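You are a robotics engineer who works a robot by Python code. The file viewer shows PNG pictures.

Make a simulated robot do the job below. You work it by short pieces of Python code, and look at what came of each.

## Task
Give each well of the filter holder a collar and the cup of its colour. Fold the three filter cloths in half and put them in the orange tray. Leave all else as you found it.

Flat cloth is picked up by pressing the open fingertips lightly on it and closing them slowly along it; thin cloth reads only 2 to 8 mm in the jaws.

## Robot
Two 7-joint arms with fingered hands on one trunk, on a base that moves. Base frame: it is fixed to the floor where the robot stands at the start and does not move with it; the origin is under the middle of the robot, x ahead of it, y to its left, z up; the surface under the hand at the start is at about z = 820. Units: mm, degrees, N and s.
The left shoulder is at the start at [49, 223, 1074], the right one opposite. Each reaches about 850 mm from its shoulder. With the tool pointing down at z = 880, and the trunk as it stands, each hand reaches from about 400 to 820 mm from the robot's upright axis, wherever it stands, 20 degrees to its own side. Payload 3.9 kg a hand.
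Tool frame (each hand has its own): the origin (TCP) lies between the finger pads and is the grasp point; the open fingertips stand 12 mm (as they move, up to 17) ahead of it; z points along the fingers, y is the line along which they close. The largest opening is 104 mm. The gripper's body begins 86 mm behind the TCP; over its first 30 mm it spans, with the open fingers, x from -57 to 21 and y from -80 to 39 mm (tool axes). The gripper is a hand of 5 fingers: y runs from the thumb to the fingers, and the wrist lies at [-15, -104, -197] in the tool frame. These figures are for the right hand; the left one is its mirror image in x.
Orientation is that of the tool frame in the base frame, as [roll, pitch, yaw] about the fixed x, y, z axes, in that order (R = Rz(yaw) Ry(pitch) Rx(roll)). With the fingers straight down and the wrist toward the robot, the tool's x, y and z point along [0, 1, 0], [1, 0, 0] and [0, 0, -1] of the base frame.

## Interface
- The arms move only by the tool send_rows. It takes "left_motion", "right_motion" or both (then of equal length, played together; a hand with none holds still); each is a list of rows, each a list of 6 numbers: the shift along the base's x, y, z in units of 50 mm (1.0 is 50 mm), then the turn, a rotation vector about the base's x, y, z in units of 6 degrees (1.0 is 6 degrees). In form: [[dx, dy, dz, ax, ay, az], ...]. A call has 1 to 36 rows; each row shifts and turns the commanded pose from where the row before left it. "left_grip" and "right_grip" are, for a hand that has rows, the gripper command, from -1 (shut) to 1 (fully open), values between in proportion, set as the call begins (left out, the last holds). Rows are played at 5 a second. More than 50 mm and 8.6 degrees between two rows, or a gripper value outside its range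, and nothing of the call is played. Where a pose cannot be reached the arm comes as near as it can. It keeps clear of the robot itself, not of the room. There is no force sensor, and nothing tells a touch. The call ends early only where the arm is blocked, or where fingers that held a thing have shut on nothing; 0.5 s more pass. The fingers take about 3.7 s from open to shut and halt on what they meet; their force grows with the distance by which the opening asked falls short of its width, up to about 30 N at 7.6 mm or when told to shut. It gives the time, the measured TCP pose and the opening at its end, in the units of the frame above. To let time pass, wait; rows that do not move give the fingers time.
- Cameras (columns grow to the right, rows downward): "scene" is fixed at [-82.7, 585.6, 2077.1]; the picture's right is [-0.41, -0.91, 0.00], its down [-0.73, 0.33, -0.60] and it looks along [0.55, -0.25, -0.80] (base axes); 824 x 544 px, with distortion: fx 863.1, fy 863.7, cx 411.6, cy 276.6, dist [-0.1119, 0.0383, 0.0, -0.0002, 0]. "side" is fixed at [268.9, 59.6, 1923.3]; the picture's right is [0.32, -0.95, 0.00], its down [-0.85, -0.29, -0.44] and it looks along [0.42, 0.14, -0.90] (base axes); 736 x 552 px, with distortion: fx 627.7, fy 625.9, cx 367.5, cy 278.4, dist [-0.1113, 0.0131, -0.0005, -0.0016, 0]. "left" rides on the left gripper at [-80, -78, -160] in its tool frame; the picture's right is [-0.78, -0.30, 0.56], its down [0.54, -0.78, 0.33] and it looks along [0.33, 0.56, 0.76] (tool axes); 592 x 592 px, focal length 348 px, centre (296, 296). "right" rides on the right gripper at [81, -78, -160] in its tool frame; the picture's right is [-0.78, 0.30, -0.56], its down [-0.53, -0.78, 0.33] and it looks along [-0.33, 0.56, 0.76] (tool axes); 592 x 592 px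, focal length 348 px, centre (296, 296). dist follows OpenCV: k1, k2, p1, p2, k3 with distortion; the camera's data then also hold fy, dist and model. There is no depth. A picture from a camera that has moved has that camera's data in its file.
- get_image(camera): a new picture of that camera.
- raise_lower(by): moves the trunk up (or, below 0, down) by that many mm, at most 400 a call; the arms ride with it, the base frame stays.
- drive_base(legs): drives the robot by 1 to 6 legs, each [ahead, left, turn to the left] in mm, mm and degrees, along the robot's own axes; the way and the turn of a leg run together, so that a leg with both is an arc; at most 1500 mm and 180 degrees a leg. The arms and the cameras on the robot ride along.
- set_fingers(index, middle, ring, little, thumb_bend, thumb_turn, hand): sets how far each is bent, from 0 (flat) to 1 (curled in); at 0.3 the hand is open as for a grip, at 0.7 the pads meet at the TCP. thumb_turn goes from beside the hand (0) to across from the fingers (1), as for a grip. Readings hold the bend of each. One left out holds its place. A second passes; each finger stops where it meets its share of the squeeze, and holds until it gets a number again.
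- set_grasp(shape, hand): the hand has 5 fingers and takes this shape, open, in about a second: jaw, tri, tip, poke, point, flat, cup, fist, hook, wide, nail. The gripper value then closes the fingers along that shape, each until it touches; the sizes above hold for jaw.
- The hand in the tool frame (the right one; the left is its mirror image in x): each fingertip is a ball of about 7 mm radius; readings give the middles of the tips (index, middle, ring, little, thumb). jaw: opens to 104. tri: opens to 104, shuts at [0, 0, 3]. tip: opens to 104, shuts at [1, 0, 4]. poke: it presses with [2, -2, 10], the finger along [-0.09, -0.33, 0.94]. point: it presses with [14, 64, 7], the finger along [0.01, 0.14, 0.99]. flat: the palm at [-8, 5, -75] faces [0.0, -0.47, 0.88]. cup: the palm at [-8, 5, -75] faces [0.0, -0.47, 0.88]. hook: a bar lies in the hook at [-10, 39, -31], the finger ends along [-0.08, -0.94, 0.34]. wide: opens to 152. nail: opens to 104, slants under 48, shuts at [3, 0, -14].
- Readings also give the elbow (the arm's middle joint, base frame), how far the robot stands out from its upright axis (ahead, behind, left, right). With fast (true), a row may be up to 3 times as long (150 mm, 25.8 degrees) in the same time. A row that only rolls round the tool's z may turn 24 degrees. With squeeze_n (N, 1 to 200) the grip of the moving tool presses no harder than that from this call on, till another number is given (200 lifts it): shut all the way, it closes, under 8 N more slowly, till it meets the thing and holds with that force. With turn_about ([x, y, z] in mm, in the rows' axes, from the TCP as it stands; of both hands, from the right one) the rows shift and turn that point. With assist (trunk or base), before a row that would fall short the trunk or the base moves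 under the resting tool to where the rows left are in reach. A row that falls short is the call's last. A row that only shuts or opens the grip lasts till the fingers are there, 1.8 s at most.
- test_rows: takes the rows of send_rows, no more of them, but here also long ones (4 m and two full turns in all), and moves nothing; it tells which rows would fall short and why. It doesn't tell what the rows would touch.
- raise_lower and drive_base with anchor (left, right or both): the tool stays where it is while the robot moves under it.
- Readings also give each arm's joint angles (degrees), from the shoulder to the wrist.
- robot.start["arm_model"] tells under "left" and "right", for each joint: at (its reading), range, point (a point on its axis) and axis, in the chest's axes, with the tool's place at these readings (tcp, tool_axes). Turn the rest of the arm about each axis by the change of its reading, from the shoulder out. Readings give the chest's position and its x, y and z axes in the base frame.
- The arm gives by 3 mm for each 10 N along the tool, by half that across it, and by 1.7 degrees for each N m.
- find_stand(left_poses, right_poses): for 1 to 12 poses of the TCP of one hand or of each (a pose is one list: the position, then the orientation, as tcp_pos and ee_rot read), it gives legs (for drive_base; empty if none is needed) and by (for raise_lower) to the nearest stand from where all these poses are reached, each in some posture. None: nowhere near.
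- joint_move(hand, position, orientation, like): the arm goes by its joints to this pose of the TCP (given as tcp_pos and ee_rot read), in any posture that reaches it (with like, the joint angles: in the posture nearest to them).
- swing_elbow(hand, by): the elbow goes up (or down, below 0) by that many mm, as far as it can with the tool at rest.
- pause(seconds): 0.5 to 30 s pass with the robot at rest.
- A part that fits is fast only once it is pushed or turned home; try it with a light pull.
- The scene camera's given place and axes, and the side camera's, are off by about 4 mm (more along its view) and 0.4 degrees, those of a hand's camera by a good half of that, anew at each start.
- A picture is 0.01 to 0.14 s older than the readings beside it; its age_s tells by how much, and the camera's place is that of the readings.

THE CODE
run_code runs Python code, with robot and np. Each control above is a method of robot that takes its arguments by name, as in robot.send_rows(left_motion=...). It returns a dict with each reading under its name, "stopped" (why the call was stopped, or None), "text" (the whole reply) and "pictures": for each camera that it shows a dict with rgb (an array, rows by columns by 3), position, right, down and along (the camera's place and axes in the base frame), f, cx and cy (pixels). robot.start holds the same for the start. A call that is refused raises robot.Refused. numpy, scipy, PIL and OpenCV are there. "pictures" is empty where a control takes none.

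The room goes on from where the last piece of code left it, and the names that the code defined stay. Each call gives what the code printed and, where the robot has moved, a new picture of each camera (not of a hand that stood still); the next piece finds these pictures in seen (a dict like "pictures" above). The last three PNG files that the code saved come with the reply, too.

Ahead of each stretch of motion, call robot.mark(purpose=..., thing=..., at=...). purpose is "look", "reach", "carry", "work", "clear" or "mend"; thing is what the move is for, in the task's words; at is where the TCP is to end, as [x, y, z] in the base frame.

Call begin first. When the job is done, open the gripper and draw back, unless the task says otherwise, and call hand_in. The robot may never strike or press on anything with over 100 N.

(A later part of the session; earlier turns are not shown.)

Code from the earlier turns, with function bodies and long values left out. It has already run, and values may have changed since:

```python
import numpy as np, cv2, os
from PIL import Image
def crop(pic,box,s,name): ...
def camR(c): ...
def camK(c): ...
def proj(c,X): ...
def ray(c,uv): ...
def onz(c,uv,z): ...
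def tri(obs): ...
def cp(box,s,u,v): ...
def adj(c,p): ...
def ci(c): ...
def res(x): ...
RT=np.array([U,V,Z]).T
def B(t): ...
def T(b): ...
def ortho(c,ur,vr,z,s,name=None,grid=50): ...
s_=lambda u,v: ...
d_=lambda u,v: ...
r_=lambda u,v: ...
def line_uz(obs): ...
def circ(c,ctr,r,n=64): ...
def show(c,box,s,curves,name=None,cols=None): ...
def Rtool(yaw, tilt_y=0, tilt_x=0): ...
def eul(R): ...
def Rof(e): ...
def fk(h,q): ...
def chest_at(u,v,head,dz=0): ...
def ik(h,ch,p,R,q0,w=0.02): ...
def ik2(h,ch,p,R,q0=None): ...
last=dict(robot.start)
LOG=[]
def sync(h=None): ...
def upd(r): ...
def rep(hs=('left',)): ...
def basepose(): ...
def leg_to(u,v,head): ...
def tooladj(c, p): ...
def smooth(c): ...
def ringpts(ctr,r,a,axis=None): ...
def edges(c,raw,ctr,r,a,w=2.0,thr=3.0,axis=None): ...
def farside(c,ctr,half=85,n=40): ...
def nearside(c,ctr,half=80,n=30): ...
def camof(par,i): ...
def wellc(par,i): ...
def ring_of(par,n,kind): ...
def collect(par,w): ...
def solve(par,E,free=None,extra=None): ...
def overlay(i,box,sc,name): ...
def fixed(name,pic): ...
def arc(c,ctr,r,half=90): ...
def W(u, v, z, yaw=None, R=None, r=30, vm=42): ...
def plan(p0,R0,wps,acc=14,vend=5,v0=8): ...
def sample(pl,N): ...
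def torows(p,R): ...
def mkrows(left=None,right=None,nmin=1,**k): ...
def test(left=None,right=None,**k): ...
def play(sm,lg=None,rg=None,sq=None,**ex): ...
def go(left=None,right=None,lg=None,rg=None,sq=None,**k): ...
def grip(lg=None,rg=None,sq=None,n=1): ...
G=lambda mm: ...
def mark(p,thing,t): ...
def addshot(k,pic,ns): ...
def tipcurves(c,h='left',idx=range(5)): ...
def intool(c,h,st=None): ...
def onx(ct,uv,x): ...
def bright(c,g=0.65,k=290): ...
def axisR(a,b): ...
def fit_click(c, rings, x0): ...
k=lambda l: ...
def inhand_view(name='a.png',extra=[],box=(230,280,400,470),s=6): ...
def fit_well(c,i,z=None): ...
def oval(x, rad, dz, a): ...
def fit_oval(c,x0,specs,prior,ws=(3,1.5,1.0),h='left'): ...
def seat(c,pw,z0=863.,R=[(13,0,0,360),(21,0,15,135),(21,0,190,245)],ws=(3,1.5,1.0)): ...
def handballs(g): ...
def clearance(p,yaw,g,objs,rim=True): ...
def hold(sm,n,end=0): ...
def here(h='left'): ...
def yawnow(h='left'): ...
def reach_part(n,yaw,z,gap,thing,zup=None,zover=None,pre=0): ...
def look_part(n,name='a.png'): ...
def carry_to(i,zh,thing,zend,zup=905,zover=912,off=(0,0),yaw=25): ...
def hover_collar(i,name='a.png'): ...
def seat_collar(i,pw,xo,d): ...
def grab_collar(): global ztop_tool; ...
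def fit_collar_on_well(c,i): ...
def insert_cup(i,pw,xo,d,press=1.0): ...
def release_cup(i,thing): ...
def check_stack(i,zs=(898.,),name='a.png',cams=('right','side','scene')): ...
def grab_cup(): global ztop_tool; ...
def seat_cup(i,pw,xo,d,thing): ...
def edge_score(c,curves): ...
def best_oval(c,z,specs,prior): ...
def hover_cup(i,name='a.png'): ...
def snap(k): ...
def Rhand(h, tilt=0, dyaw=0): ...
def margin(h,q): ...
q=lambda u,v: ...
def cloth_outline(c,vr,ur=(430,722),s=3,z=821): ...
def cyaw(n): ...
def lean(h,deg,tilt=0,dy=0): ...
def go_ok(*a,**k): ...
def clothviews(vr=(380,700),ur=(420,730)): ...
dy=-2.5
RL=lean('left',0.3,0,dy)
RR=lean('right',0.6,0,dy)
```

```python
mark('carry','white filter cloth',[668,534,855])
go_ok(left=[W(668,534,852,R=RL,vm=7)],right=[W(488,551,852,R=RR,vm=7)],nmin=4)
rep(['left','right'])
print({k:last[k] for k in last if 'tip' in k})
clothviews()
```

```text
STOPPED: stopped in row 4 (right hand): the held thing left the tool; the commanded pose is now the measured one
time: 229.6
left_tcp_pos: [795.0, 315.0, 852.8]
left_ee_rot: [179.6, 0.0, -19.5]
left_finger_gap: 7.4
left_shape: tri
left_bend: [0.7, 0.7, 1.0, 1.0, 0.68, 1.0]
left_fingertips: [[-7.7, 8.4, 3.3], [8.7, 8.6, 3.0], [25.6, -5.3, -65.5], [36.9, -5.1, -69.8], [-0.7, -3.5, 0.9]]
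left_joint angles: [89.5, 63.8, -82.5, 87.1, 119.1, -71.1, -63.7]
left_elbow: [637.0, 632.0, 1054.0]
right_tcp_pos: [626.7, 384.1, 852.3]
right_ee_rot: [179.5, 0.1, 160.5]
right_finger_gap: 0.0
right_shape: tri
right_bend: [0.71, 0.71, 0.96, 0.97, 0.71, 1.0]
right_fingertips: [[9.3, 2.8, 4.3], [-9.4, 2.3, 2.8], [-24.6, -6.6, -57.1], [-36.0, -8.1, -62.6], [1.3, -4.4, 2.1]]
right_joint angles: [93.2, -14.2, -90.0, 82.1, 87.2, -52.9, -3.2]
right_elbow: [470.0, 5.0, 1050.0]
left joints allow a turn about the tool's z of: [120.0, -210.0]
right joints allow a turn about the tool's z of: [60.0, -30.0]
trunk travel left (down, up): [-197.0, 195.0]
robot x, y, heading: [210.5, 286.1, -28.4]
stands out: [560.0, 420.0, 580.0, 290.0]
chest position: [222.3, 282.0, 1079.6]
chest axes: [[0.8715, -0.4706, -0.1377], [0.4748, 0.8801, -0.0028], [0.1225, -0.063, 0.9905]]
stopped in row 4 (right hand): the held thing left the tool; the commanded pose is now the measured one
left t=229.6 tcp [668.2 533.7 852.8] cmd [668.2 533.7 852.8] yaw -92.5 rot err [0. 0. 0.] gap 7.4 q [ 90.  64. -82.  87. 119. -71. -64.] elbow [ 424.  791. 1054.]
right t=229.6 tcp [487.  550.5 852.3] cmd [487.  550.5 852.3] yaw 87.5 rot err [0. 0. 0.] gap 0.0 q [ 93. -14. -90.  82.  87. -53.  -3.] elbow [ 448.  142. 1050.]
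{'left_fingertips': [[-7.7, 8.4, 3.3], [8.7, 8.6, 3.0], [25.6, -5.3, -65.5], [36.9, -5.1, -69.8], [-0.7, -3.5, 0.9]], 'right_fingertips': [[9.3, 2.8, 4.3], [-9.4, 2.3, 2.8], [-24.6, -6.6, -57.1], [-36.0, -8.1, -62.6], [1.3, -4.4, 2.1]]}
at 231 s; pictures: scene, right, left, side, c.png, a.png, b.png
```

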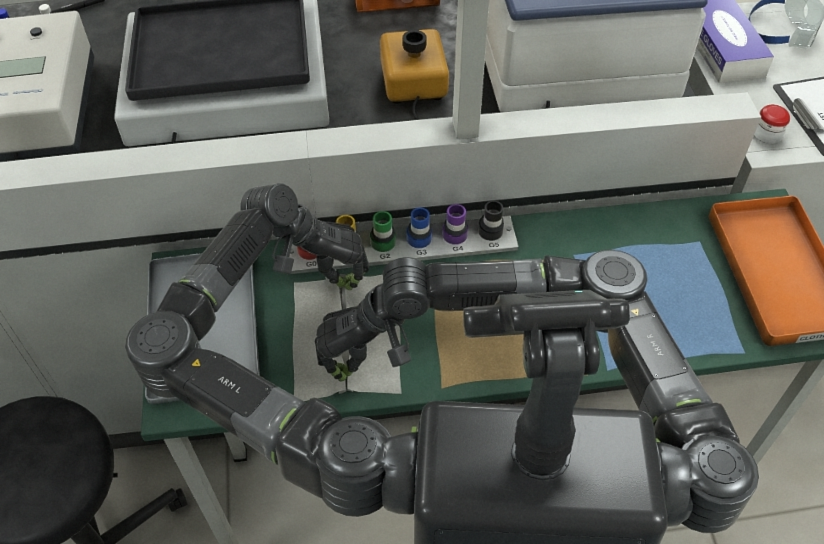

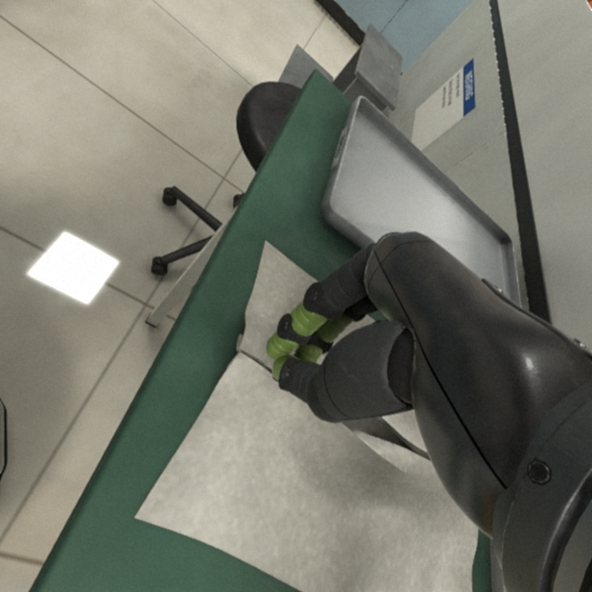

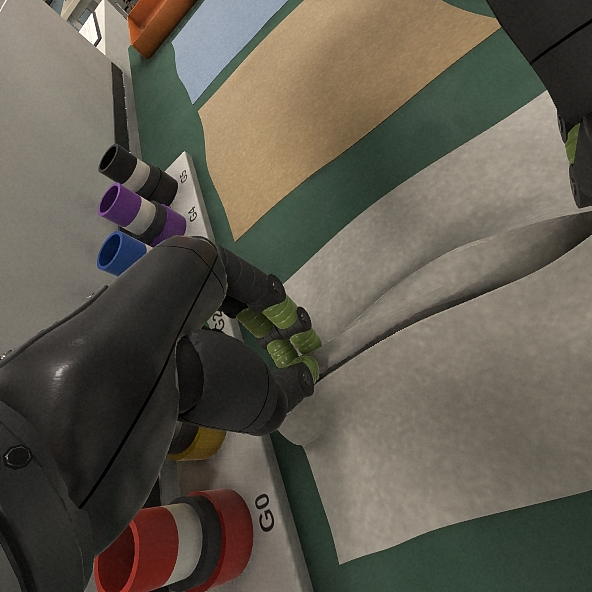

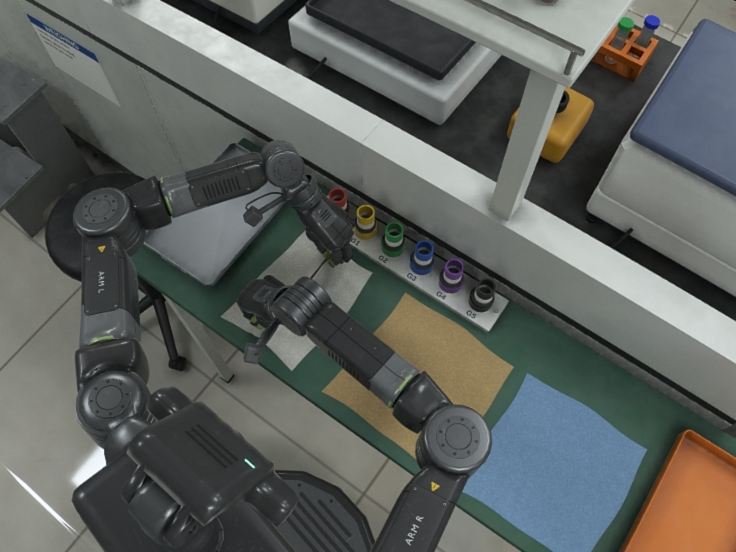

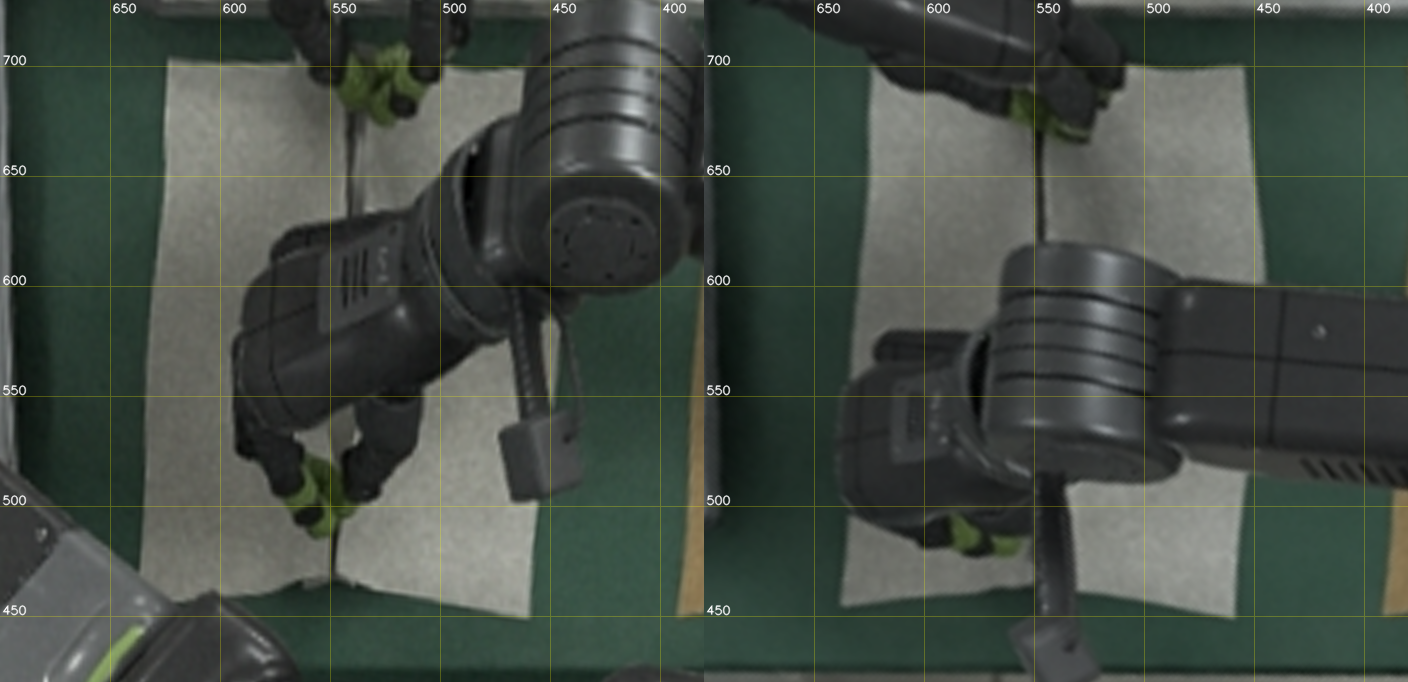

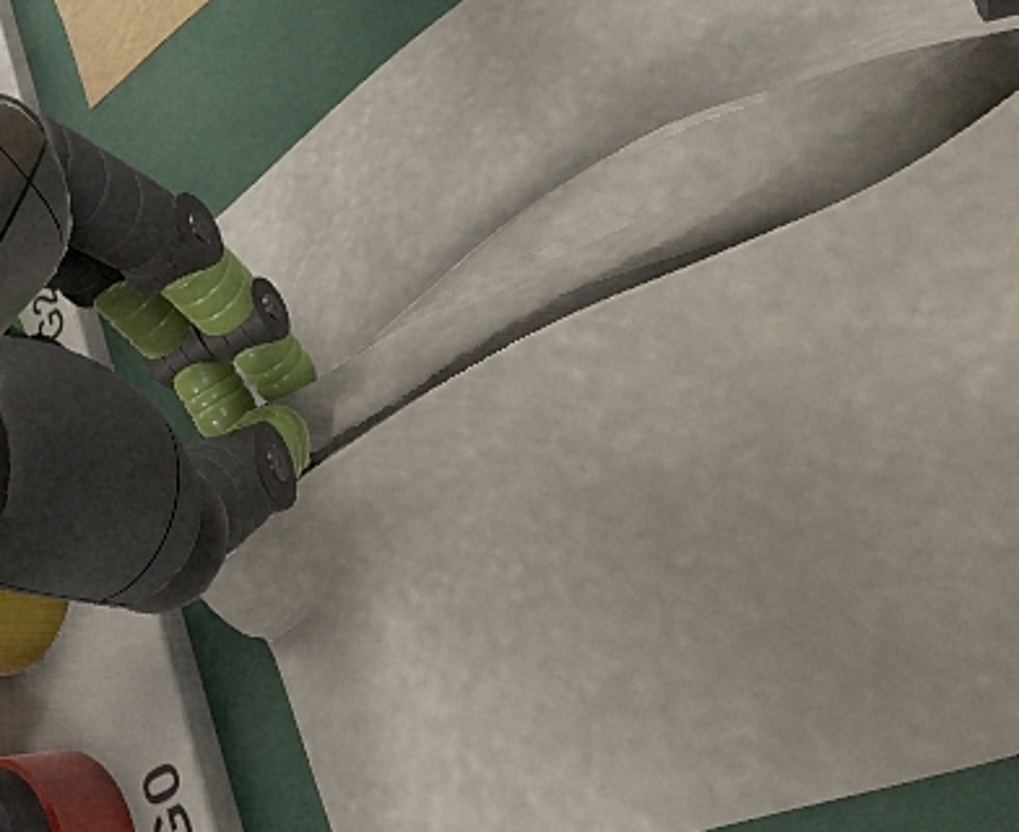

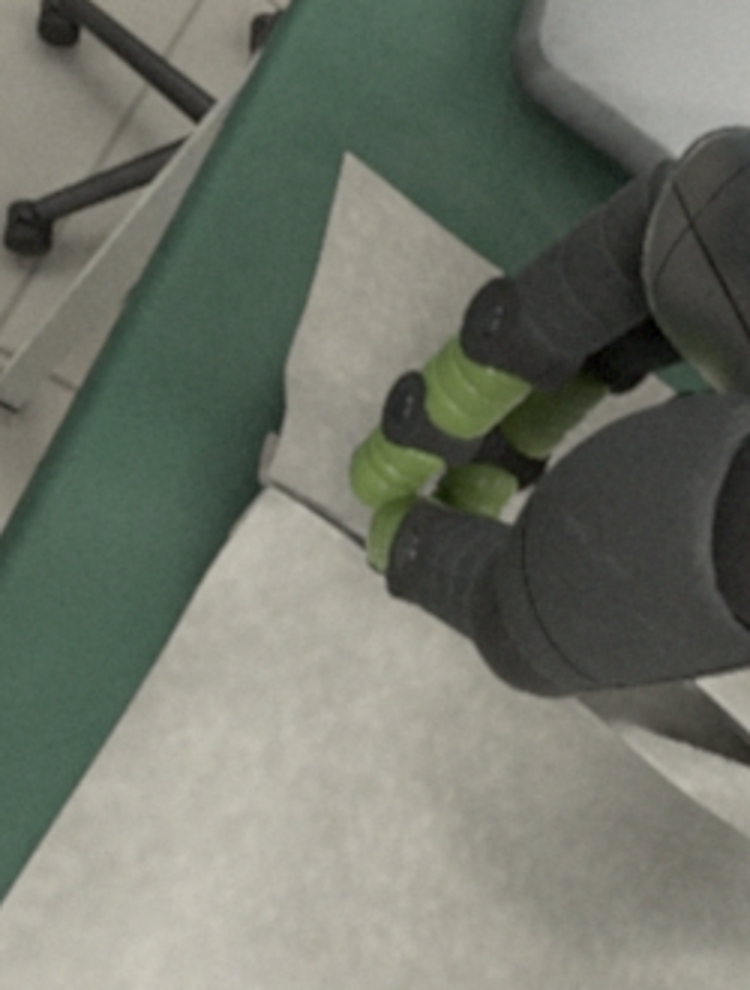

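```python
for i,r in enumerate(LOG):
    if r['time']>165:
        s=''
        for h in ('left','right'):
            R=RT.T@Rof(r[h+'_ee_rot'])
            s+=' | %s %s gap %.1f lean %.1f'%(h[0],T(r[h+'_tcp_pos']),r[h+'_finger_gap'],np.degrees(np.arcsin(R[2,1])))
        print(i,r['time'],s,list(r['pictures'].keys()))
```

```text
65 167.6  | l [668.2 537.2 859.8] gap 46.6 lean 0.3 | r [484.4 541.5 859.7] gap 46.1 lean 0.1 []
66 168.6  | l [667.7 536.2 832. ] gap 42.2 lean 0.3 | r [485.2 541.3 832.3] gap 42.4 lean 0.2 []
67 172.2  | l [668.  535.4 832.8] gap 0.0 lean 0.4 | r [485.  540.7 832.7] gap 0.0 lean 0.1 []
68 174.0  | l [668.1 535.5 847.4] gap 0.0 lean 0.3 | r [485.3 541.1 848.2] gap 0.0 lean 0.1 []
69 179.3  | l [668.  536.1 831.4] gap 97.5 lean 0.5 | r [484.2 543.  831.7] gap 98.2 lean 0.4 []
70 181.1  | l [668.  535.8 831.7] gap 51.3 lean 0.3 | r [484.1 542.7 832.4] gap 54.7 lean 0.1 []
71 182.2  | l [668.1 534.2 833.6] gap 59.1 lean 3.2 | r [483.9 542.4 833.8] gap 53.4 lean 2.4 []
72 183.8  | l [668.2 536.2 831.8] gap 24.9 lean 3.1 | r [484.6 541.7 832.9] gap 28.9 lean 2.4 []
73 187.6  | l [668.1 535.4 833.5] gap 2.1 lean 1.1 | r [484.7 542.6 831.8] gap 84.2 lean 0.8 []
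74 188.9  | l [664.1 536.2 872.9] gap 0.0 lean -0.0 | r [484.9 542.9 831.7] gap 83.3 lean 0.9 []
75 190.4  | l [668.9 536.1 835.5] gap 0.0 lean 0.7 | r [484.8 542.9 831.7] gap 83.4 lean 0.9 []
76 199.0  | l [668.3 536.1 831.1] gap 98.0 lean 0.7 | r [484.3 543.1 831.1] gap 99.9 lean 1.0 []
77 201.3  | l [666.1 578.5 832.6] gap 97.7 lean 3.0 | r [484.4 543.1 830.8] gap 99.3 lean 0.9 []
78 209.4  | l [673.7 606.4 851.3] gap 7.9 lean 0.2 | r [484.1 543.1 831.4] gap 99.9 lean 1.0 []
79 210.5  | l [673.7 606.2 832.2] gap 7.9 lean 0.2 | r [484.6 543.1 831.2] gap 99.9 lean 1.0 []
80 213.4  | l [668.  647.6 832.2] gap 8.9 lean 0.3 | r [484.3 543.1 831.4] gap 99.9 lean 1.0 []
81 215.5  | l [668.1 647.5 832.1] gap 8.0 lean 0.2 | r [484.4 559.7 834.2] gap 99.9 lean -1.7 []
82 216.4  | l [668.1 646.8 851. ] gap 8.1 lean 0.2 | r [485.  560.1 846.4] gap 99.5 lean -2.2 []
83 219.6  | l [668.3 532.  835.8] gap 78.8 lean 0.8 | r [486.9 550.7 835.2] gap 79.1 lean 0.8 []
84 220.5  | l [667.8 531.5 832.1] gap 78.7 lean 1.5 | r [486.5 551.  832.3] gap 79.1 lean 1.1 []
85 222.5  | l [667.9 531.3 832.9] gap 43.5 lean 1.5 | r [486.9 549.7 832.9] gap 38.1 lean 0.9 []
86 223.7  | l [668.1 531.6 832.2] gap 46.1 lean -0.4 | r [486.7 550.5 833. ] gap 37.1 lean 1.0 []
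87 226.1  | l [668.2 533.6 832.3] gap 13.9 lean -0.8 | r [486.6 551.7 832.2] gap 13.6 lean 1.5 []
88 227.8  | l [668.2 534.3 831.1] gap 8.0 lean 0.4 | r [487.8 551.6 832.3] gap 3.9 lean 0.7 []
89 229.6  | l [668.2 533.7 852.8] gap 7.4 lean 0.4 | r [487.  550.5 852.3] gap 0.0 lean 0.5 []
at 231 s; pictures: none, as the robot has not moved
```

```python
cl=snap('left')
acc=np.mean([snap('left')['rgb'].astype(float) for _ in range(6)],0)
g=acc.mean(2)
from scipy import ndimage as ndi
hp=g/ndi.gaussian_filter(g,25)
im=np.clip((hp-0.75)/0.5,0,1)*255
Image.fromarray(im.astype(np.uint8)).crop((200,60,592,592)).resize((392*3,532*3),Image.BICUBIC).save('a.png')
cr=snap('right')
acc2=np.mean([snap('right')['rgb'].astype(float) for _ in range(6)],0)
g=acc2.mean(2); hp=g/ndi.gaussian_filter(g,25)
im=np.clip((hp-0.7)/0.6,0,1)*255
Image.fromarray(im.astype(np.uint8)).crop((120,220,520,592)).resize((400*3,372*3),Image.BICUBIC).save('b.png')
```

```text
at 231 s; pictures: a.png, b.png
```

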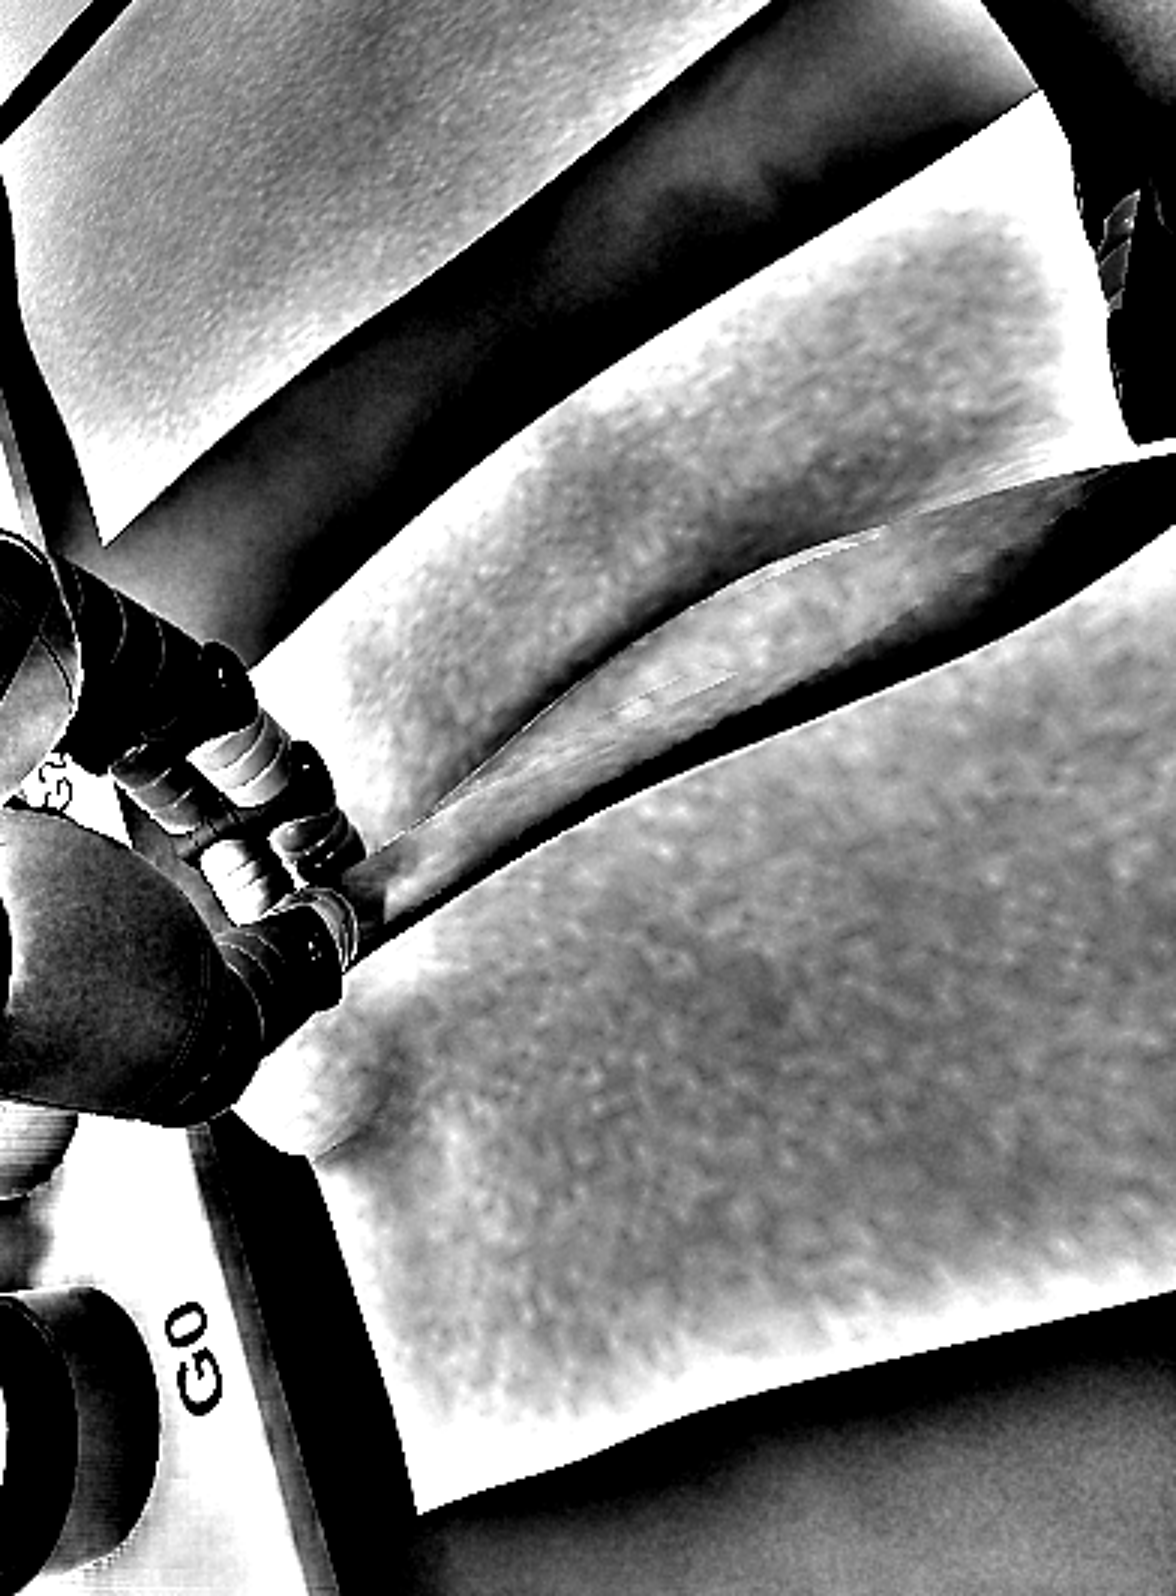

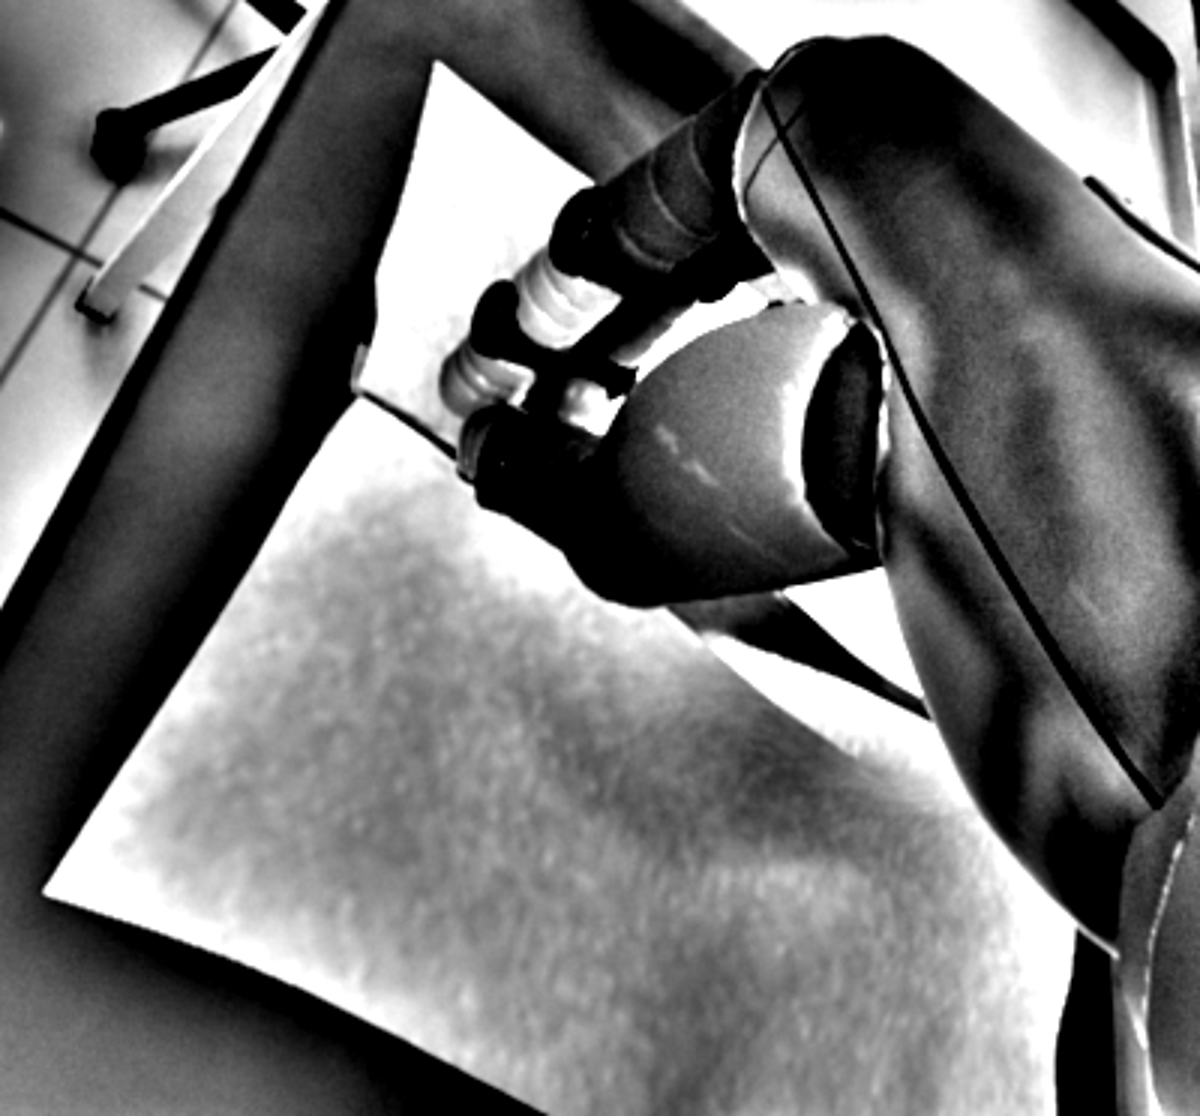

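```python
def edge_profile(c,img,p0,p1,half=14,z=821.5):
    p0=np.array(p0,float);p1=np.array(p1,float);d=p1-p0;Ln=np.linalg.norm(d);d/=Ln;n=np.array([-d[1],d[0]])
    ss=np.arange(0,Ln,0.5);tt=np.arange(-half,half,0.1)
    S,Tt=np.meshgrid(ss,tt,indexing='ij')
    P=p0+S[...,None]*d+Tt[...,None]*n
    X=B(np.c_[P.reshape(-1,2),np.full(S.size,z)])
    p=proj(c,X).reshape(S.shape+(2,)).astype(np.float32)
    im=cv2.remap(img[...,0].astype(np.float32),p[...,0],p[...,1],cv2.INTER_CUBIC)
    gr=np.abs(ndi.gaussian_filter1d(im,5,axis=1,order=1))
    out=[]
    for row in gr:
        j=np.argmax(row);a=max(0,j-15);b=min(len(tt),j+16);w=row[a:b]**2
        out.append((w*tt[a:b]).sum()/w.sum())
    return ss,np.array(out)
def plotlines(curves,name,Wd=1400,H=260):
    im=np.full((H*len(curves),Wd,3),255,np.uint8)
    for i,(lab,x,y) in enumerate(curves):
        lo,hi=np.percentile(y,2),np.percentile(y,98);m=(hi-lo)*0.15+1e-9;lo-=m;hi+=m
        px=(x/260*Wd).astype(int);py=(i*H+H-np.clip((y-lo)/(hi-lo),0,1)*H).astype(int)
        for gx in range(0,260,10): cv2.line(im,(int(gx/260*Wd),i*H),(int(gx/260*Wd),i*H+H),(200,200,200) if gx%50 else (120,120,120),1)
        cv2.polylines(im,[np.c_[px,py].astype(np.int32)],False,(200,0,0),1,cv2.LINE_AA)
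        cv2.putText(im,'%s %.3f..%.3f'%(lab,lo,hi),(900,i*H+20),0,0.6,(0,0,0),1)
        cv2.line(im,(0,i*H),(Wd,i*H),(0,0,0),2)
    Image.fromarray(im).save(name)
cur=[]
for lab,c,img,a,b in [('white left',cl,acc,(703,624),(590,630)),('white right',cl,acc,(690,453),(500,452)),('tan left',cl,acc,(702,380),(455,390)),('tan far',cl,acc,(705,378),(700,135)),('white right R',cr,acc2,(450,459),(530,456))]:
    s,y=edge_profile(c,img,a,b)
    cur.append((lab+' slope',s,ndi.gaussian_filter1d(y,3,order=1)*2))
plotlines(cur,'a.png')
ortho(cl,(430,730),(110,660),821.5,2.5,'b.png')
```

```text
at 231 s; pictures: a.png, b.png
```

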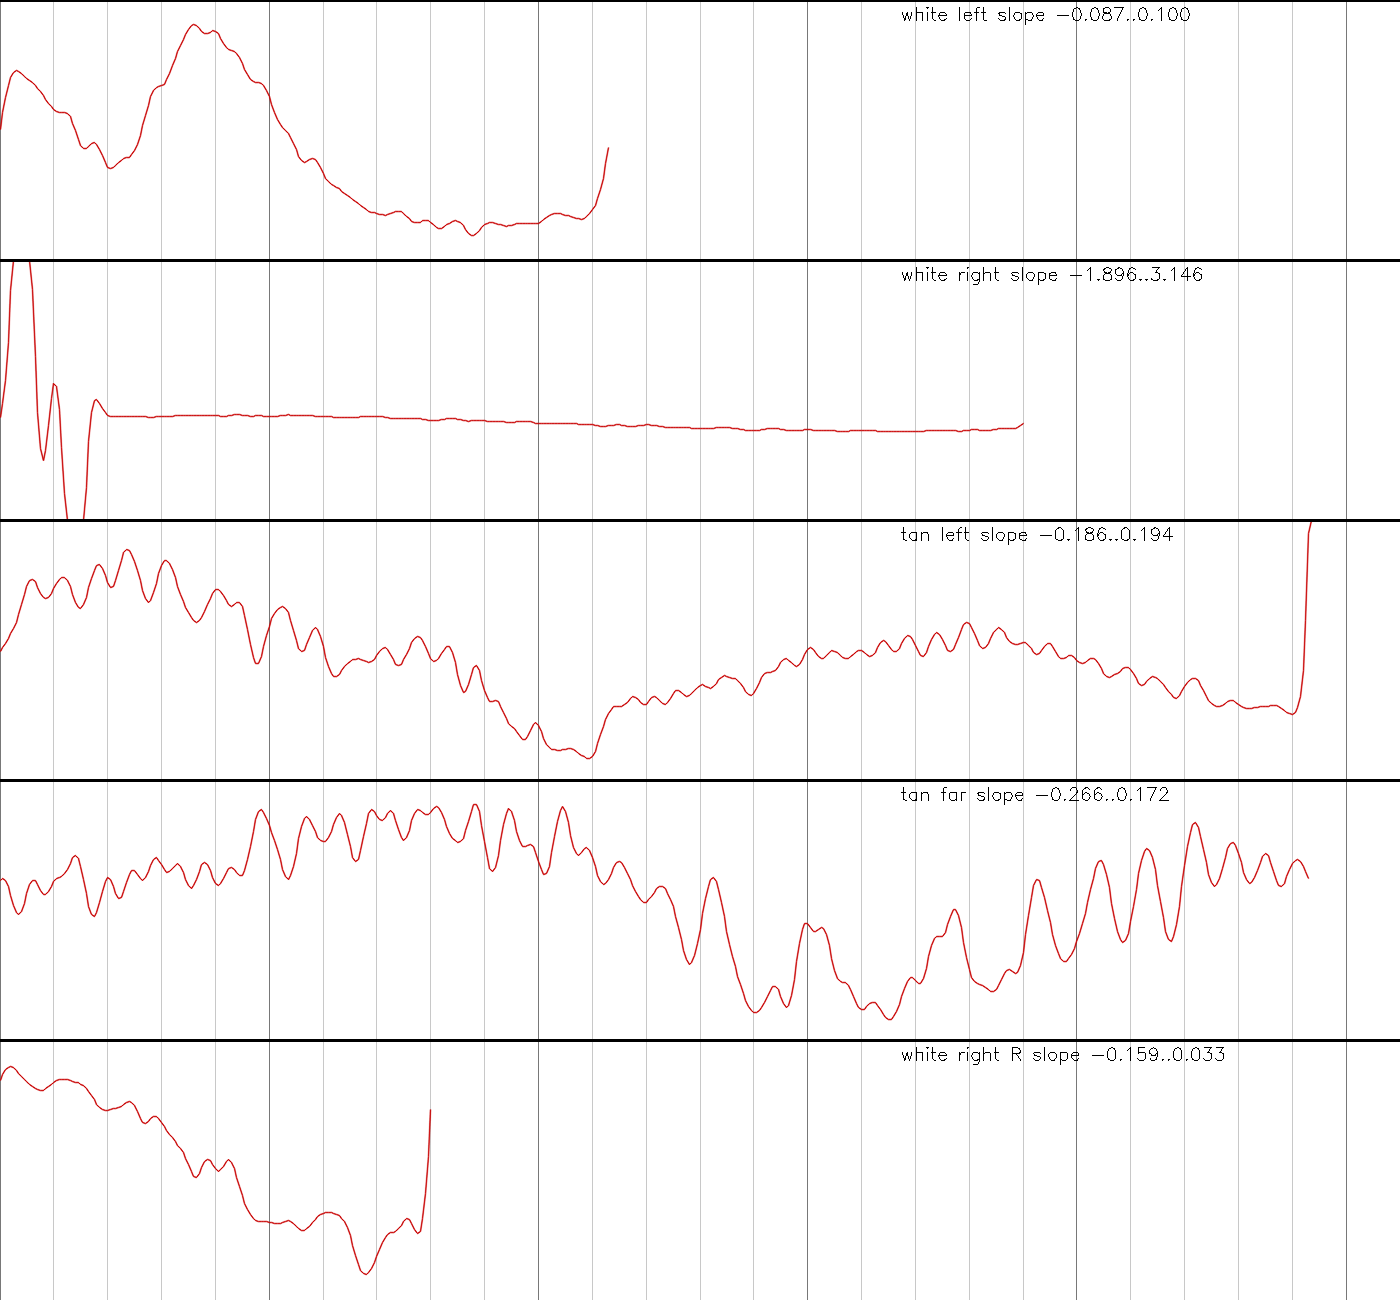

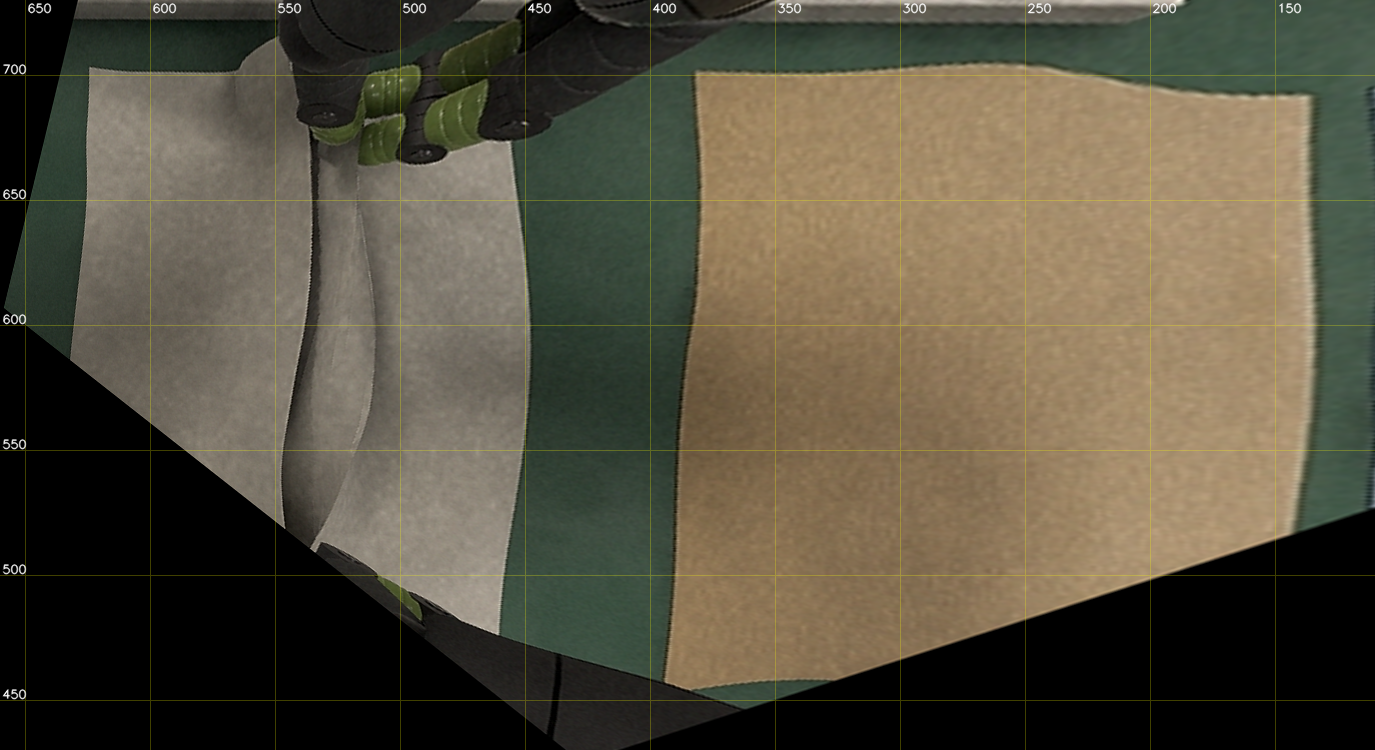

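```python
RL=lean('left',1.0,0,dy); RR=lean('right',1.2,0,dy)
mark('mend','white filter cloth',[668,534,830])
go_ok(left=[W(668,534,831.5,R=RL,vm=5)],right=[W(490,549,845,R=RR,vm=3,r=4),W(490,549,830.3,R=RR,vm=5)],rg=G(26),sq=20,nmin=7)
rep(['left','right'])
go_ok(left=[W(668,534,830.0,R=RL,vm=3)],right=[W(490,549,830.0,R=RR,vm=3)],lg=G(86),rg=G(100),nmin=14)
rep(['left','right'])
print({k:last[k] for k in last if 'tip' in k})
clothviews()
```

```text
left t=232.2 tcp [667.8 533.7 832.6] cmd [668.  534.  831.5] yaw -92.5 rot err [ 0.1  0.1 -0. ] gap 4.4 q [ 87.  64. -82.  86. 119. -69. -66.] elbow [ 424.  791. 1046.]
right t=232.2 tcp [490.2 548.6 832.9] cmd [490.  549.  830.3] yaw 87.5 rot err [-0.  -0.1 -0. ] gap 26.4 q [ 91. -14. -91.  82.  86. -51.  -4.] elbow [ 447.  139. 1036.]
left t=236.4 tcp [667.9 533.9 832. ] cmd [668. 534. 830.] yaw -92.5 rot err [ 0.2 -0.1  0. ] gap 71.7 q [ 87.  64. -82.  86. 119. -69. -66.] elbow [ 424.  791. 1046.]
right t=236.4 tcp [489.7 548.5 831.5] cmd [490. 549. 830.] yaw 87.5 rot err [-0.2 -0.  -0. ] gap 94.5 q [ 91. -14. -92.  82.  86. -51.  -4.] elbow [ 447.  140. 1035.]
{'left_fingertips': [[-7.2, 42.5, 3.5], [9.0, 44.9, 4.5], [24.9, -5.6, -57.2], [36.2, -8.1, -61.8], [0.7, -42.5, 3.4]], 'right_fingertips': [[9.0, 56.7, 4.3], [-9.7, 57.7, 3.0], [-25.7, -6.8, -54.5], [-35.9, -8.4, -60.7], [-0.5, -55.2, 1.5]]}
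at 236 s; pictures: scene, right, left, side, c.png, a.png, b.png
```

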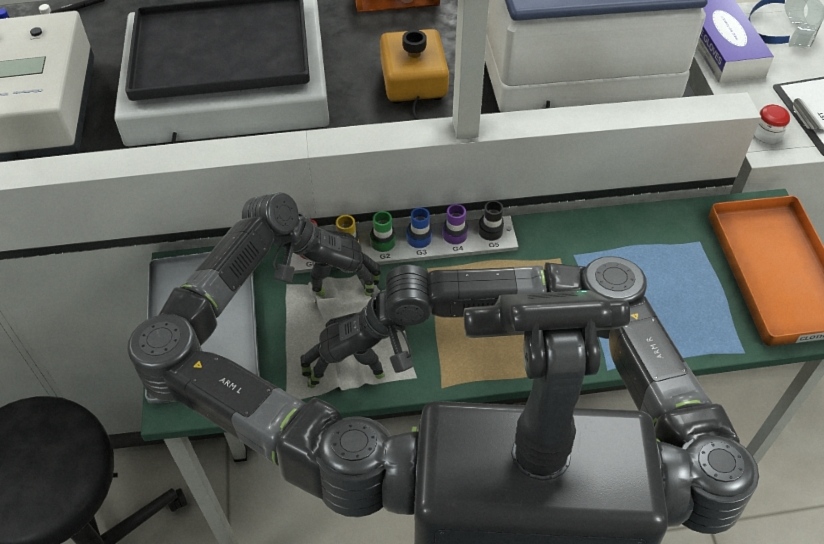

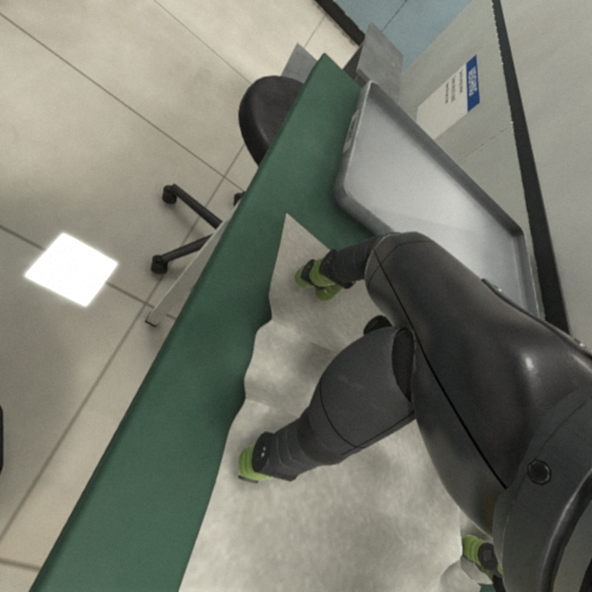

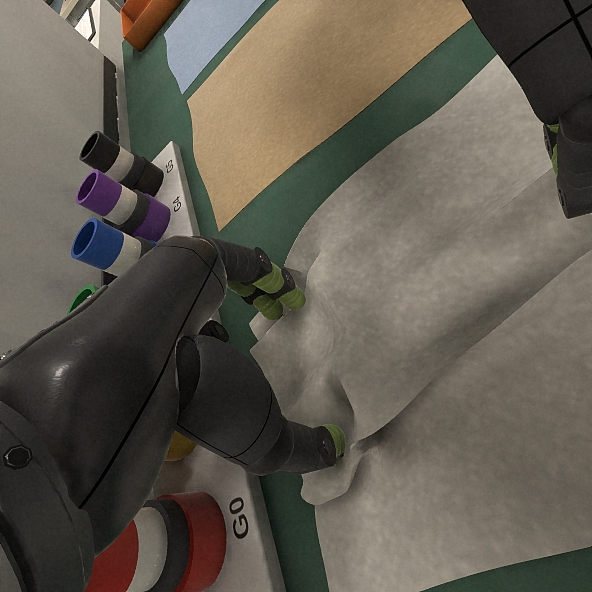

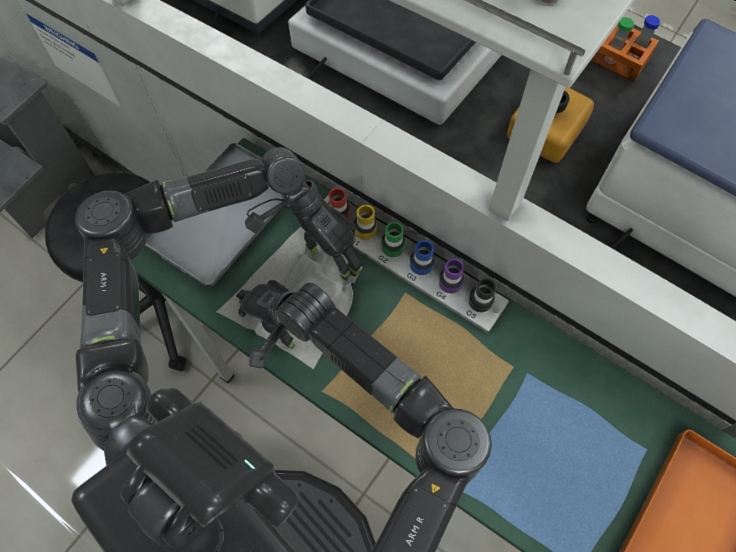

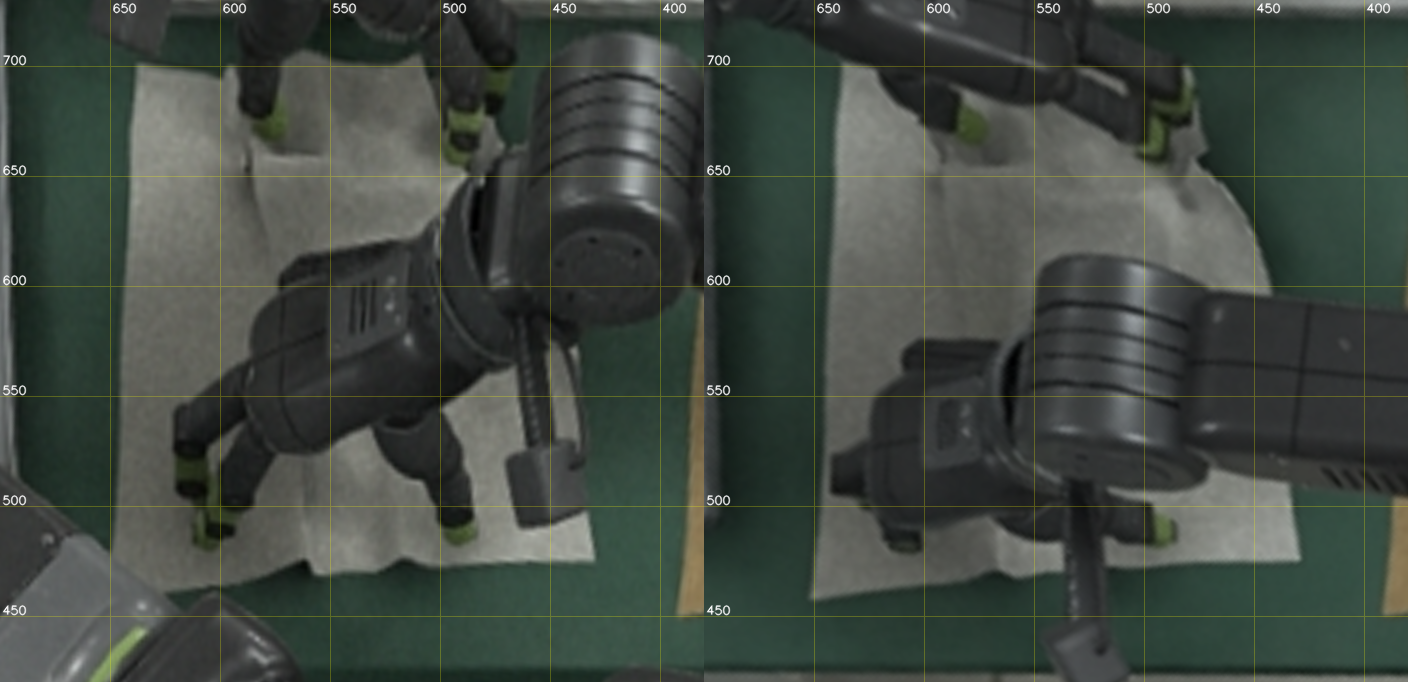

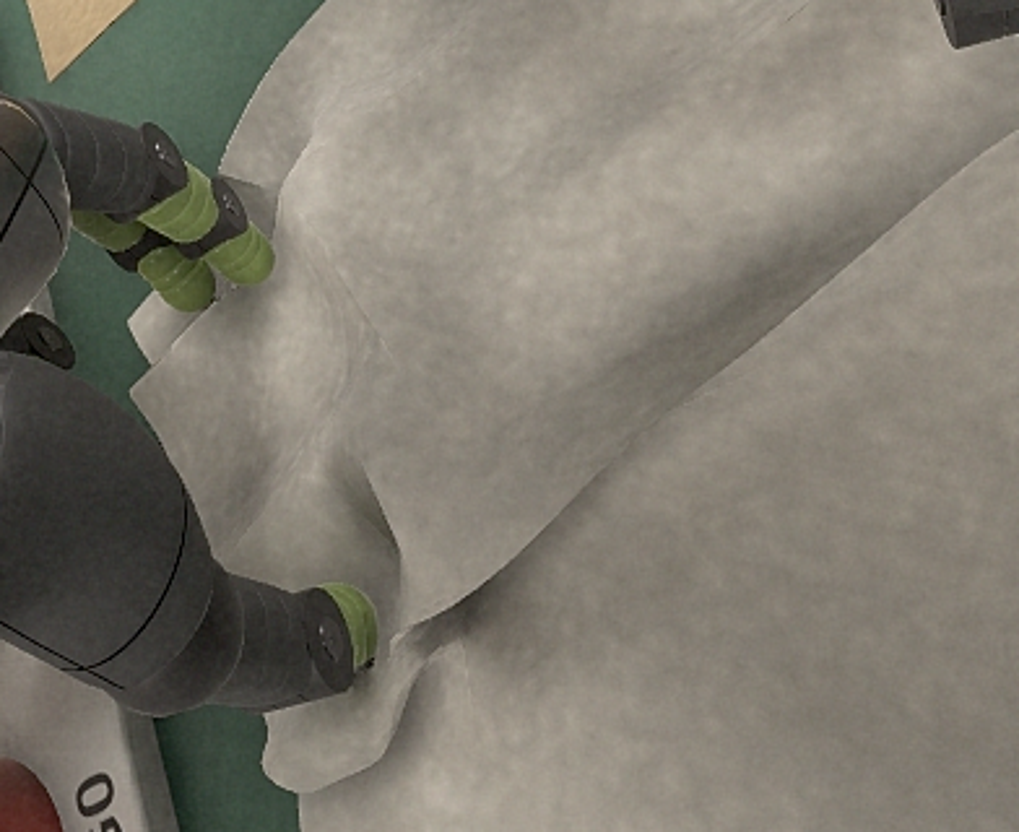

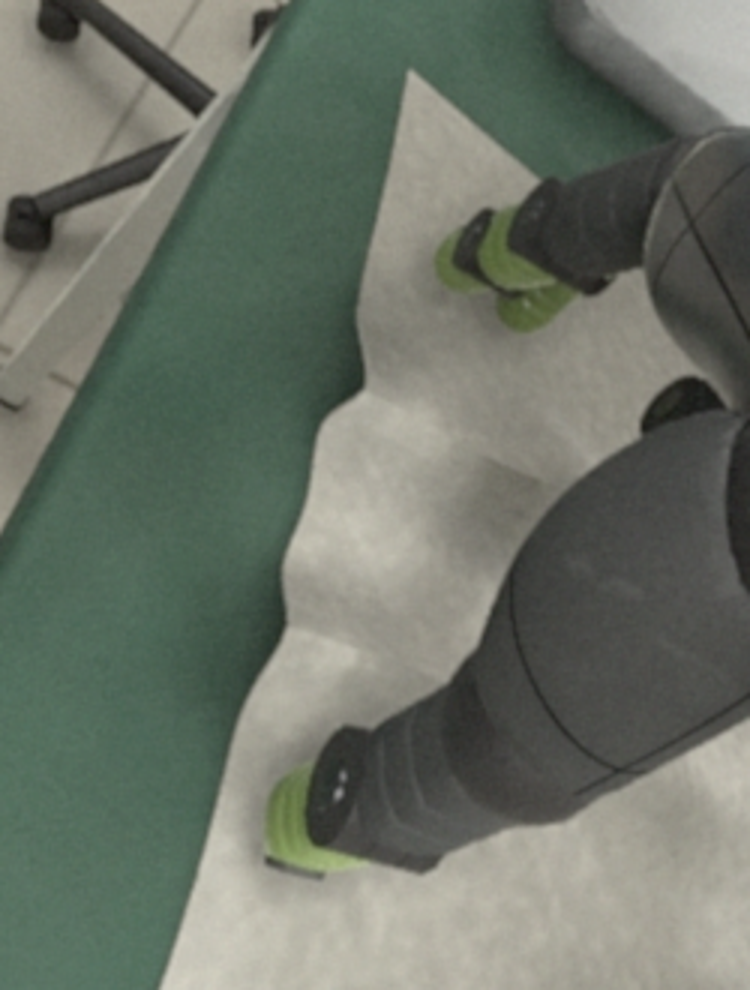

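```python
cs=snap('side');cc=snap('scene')
crop(cs,(380,0,736,260),3.5,'a.png');crop(cc,(380,0,824,260),3,'b.png')
```

```text
at 236 s; pictures: a.png, b.png
```

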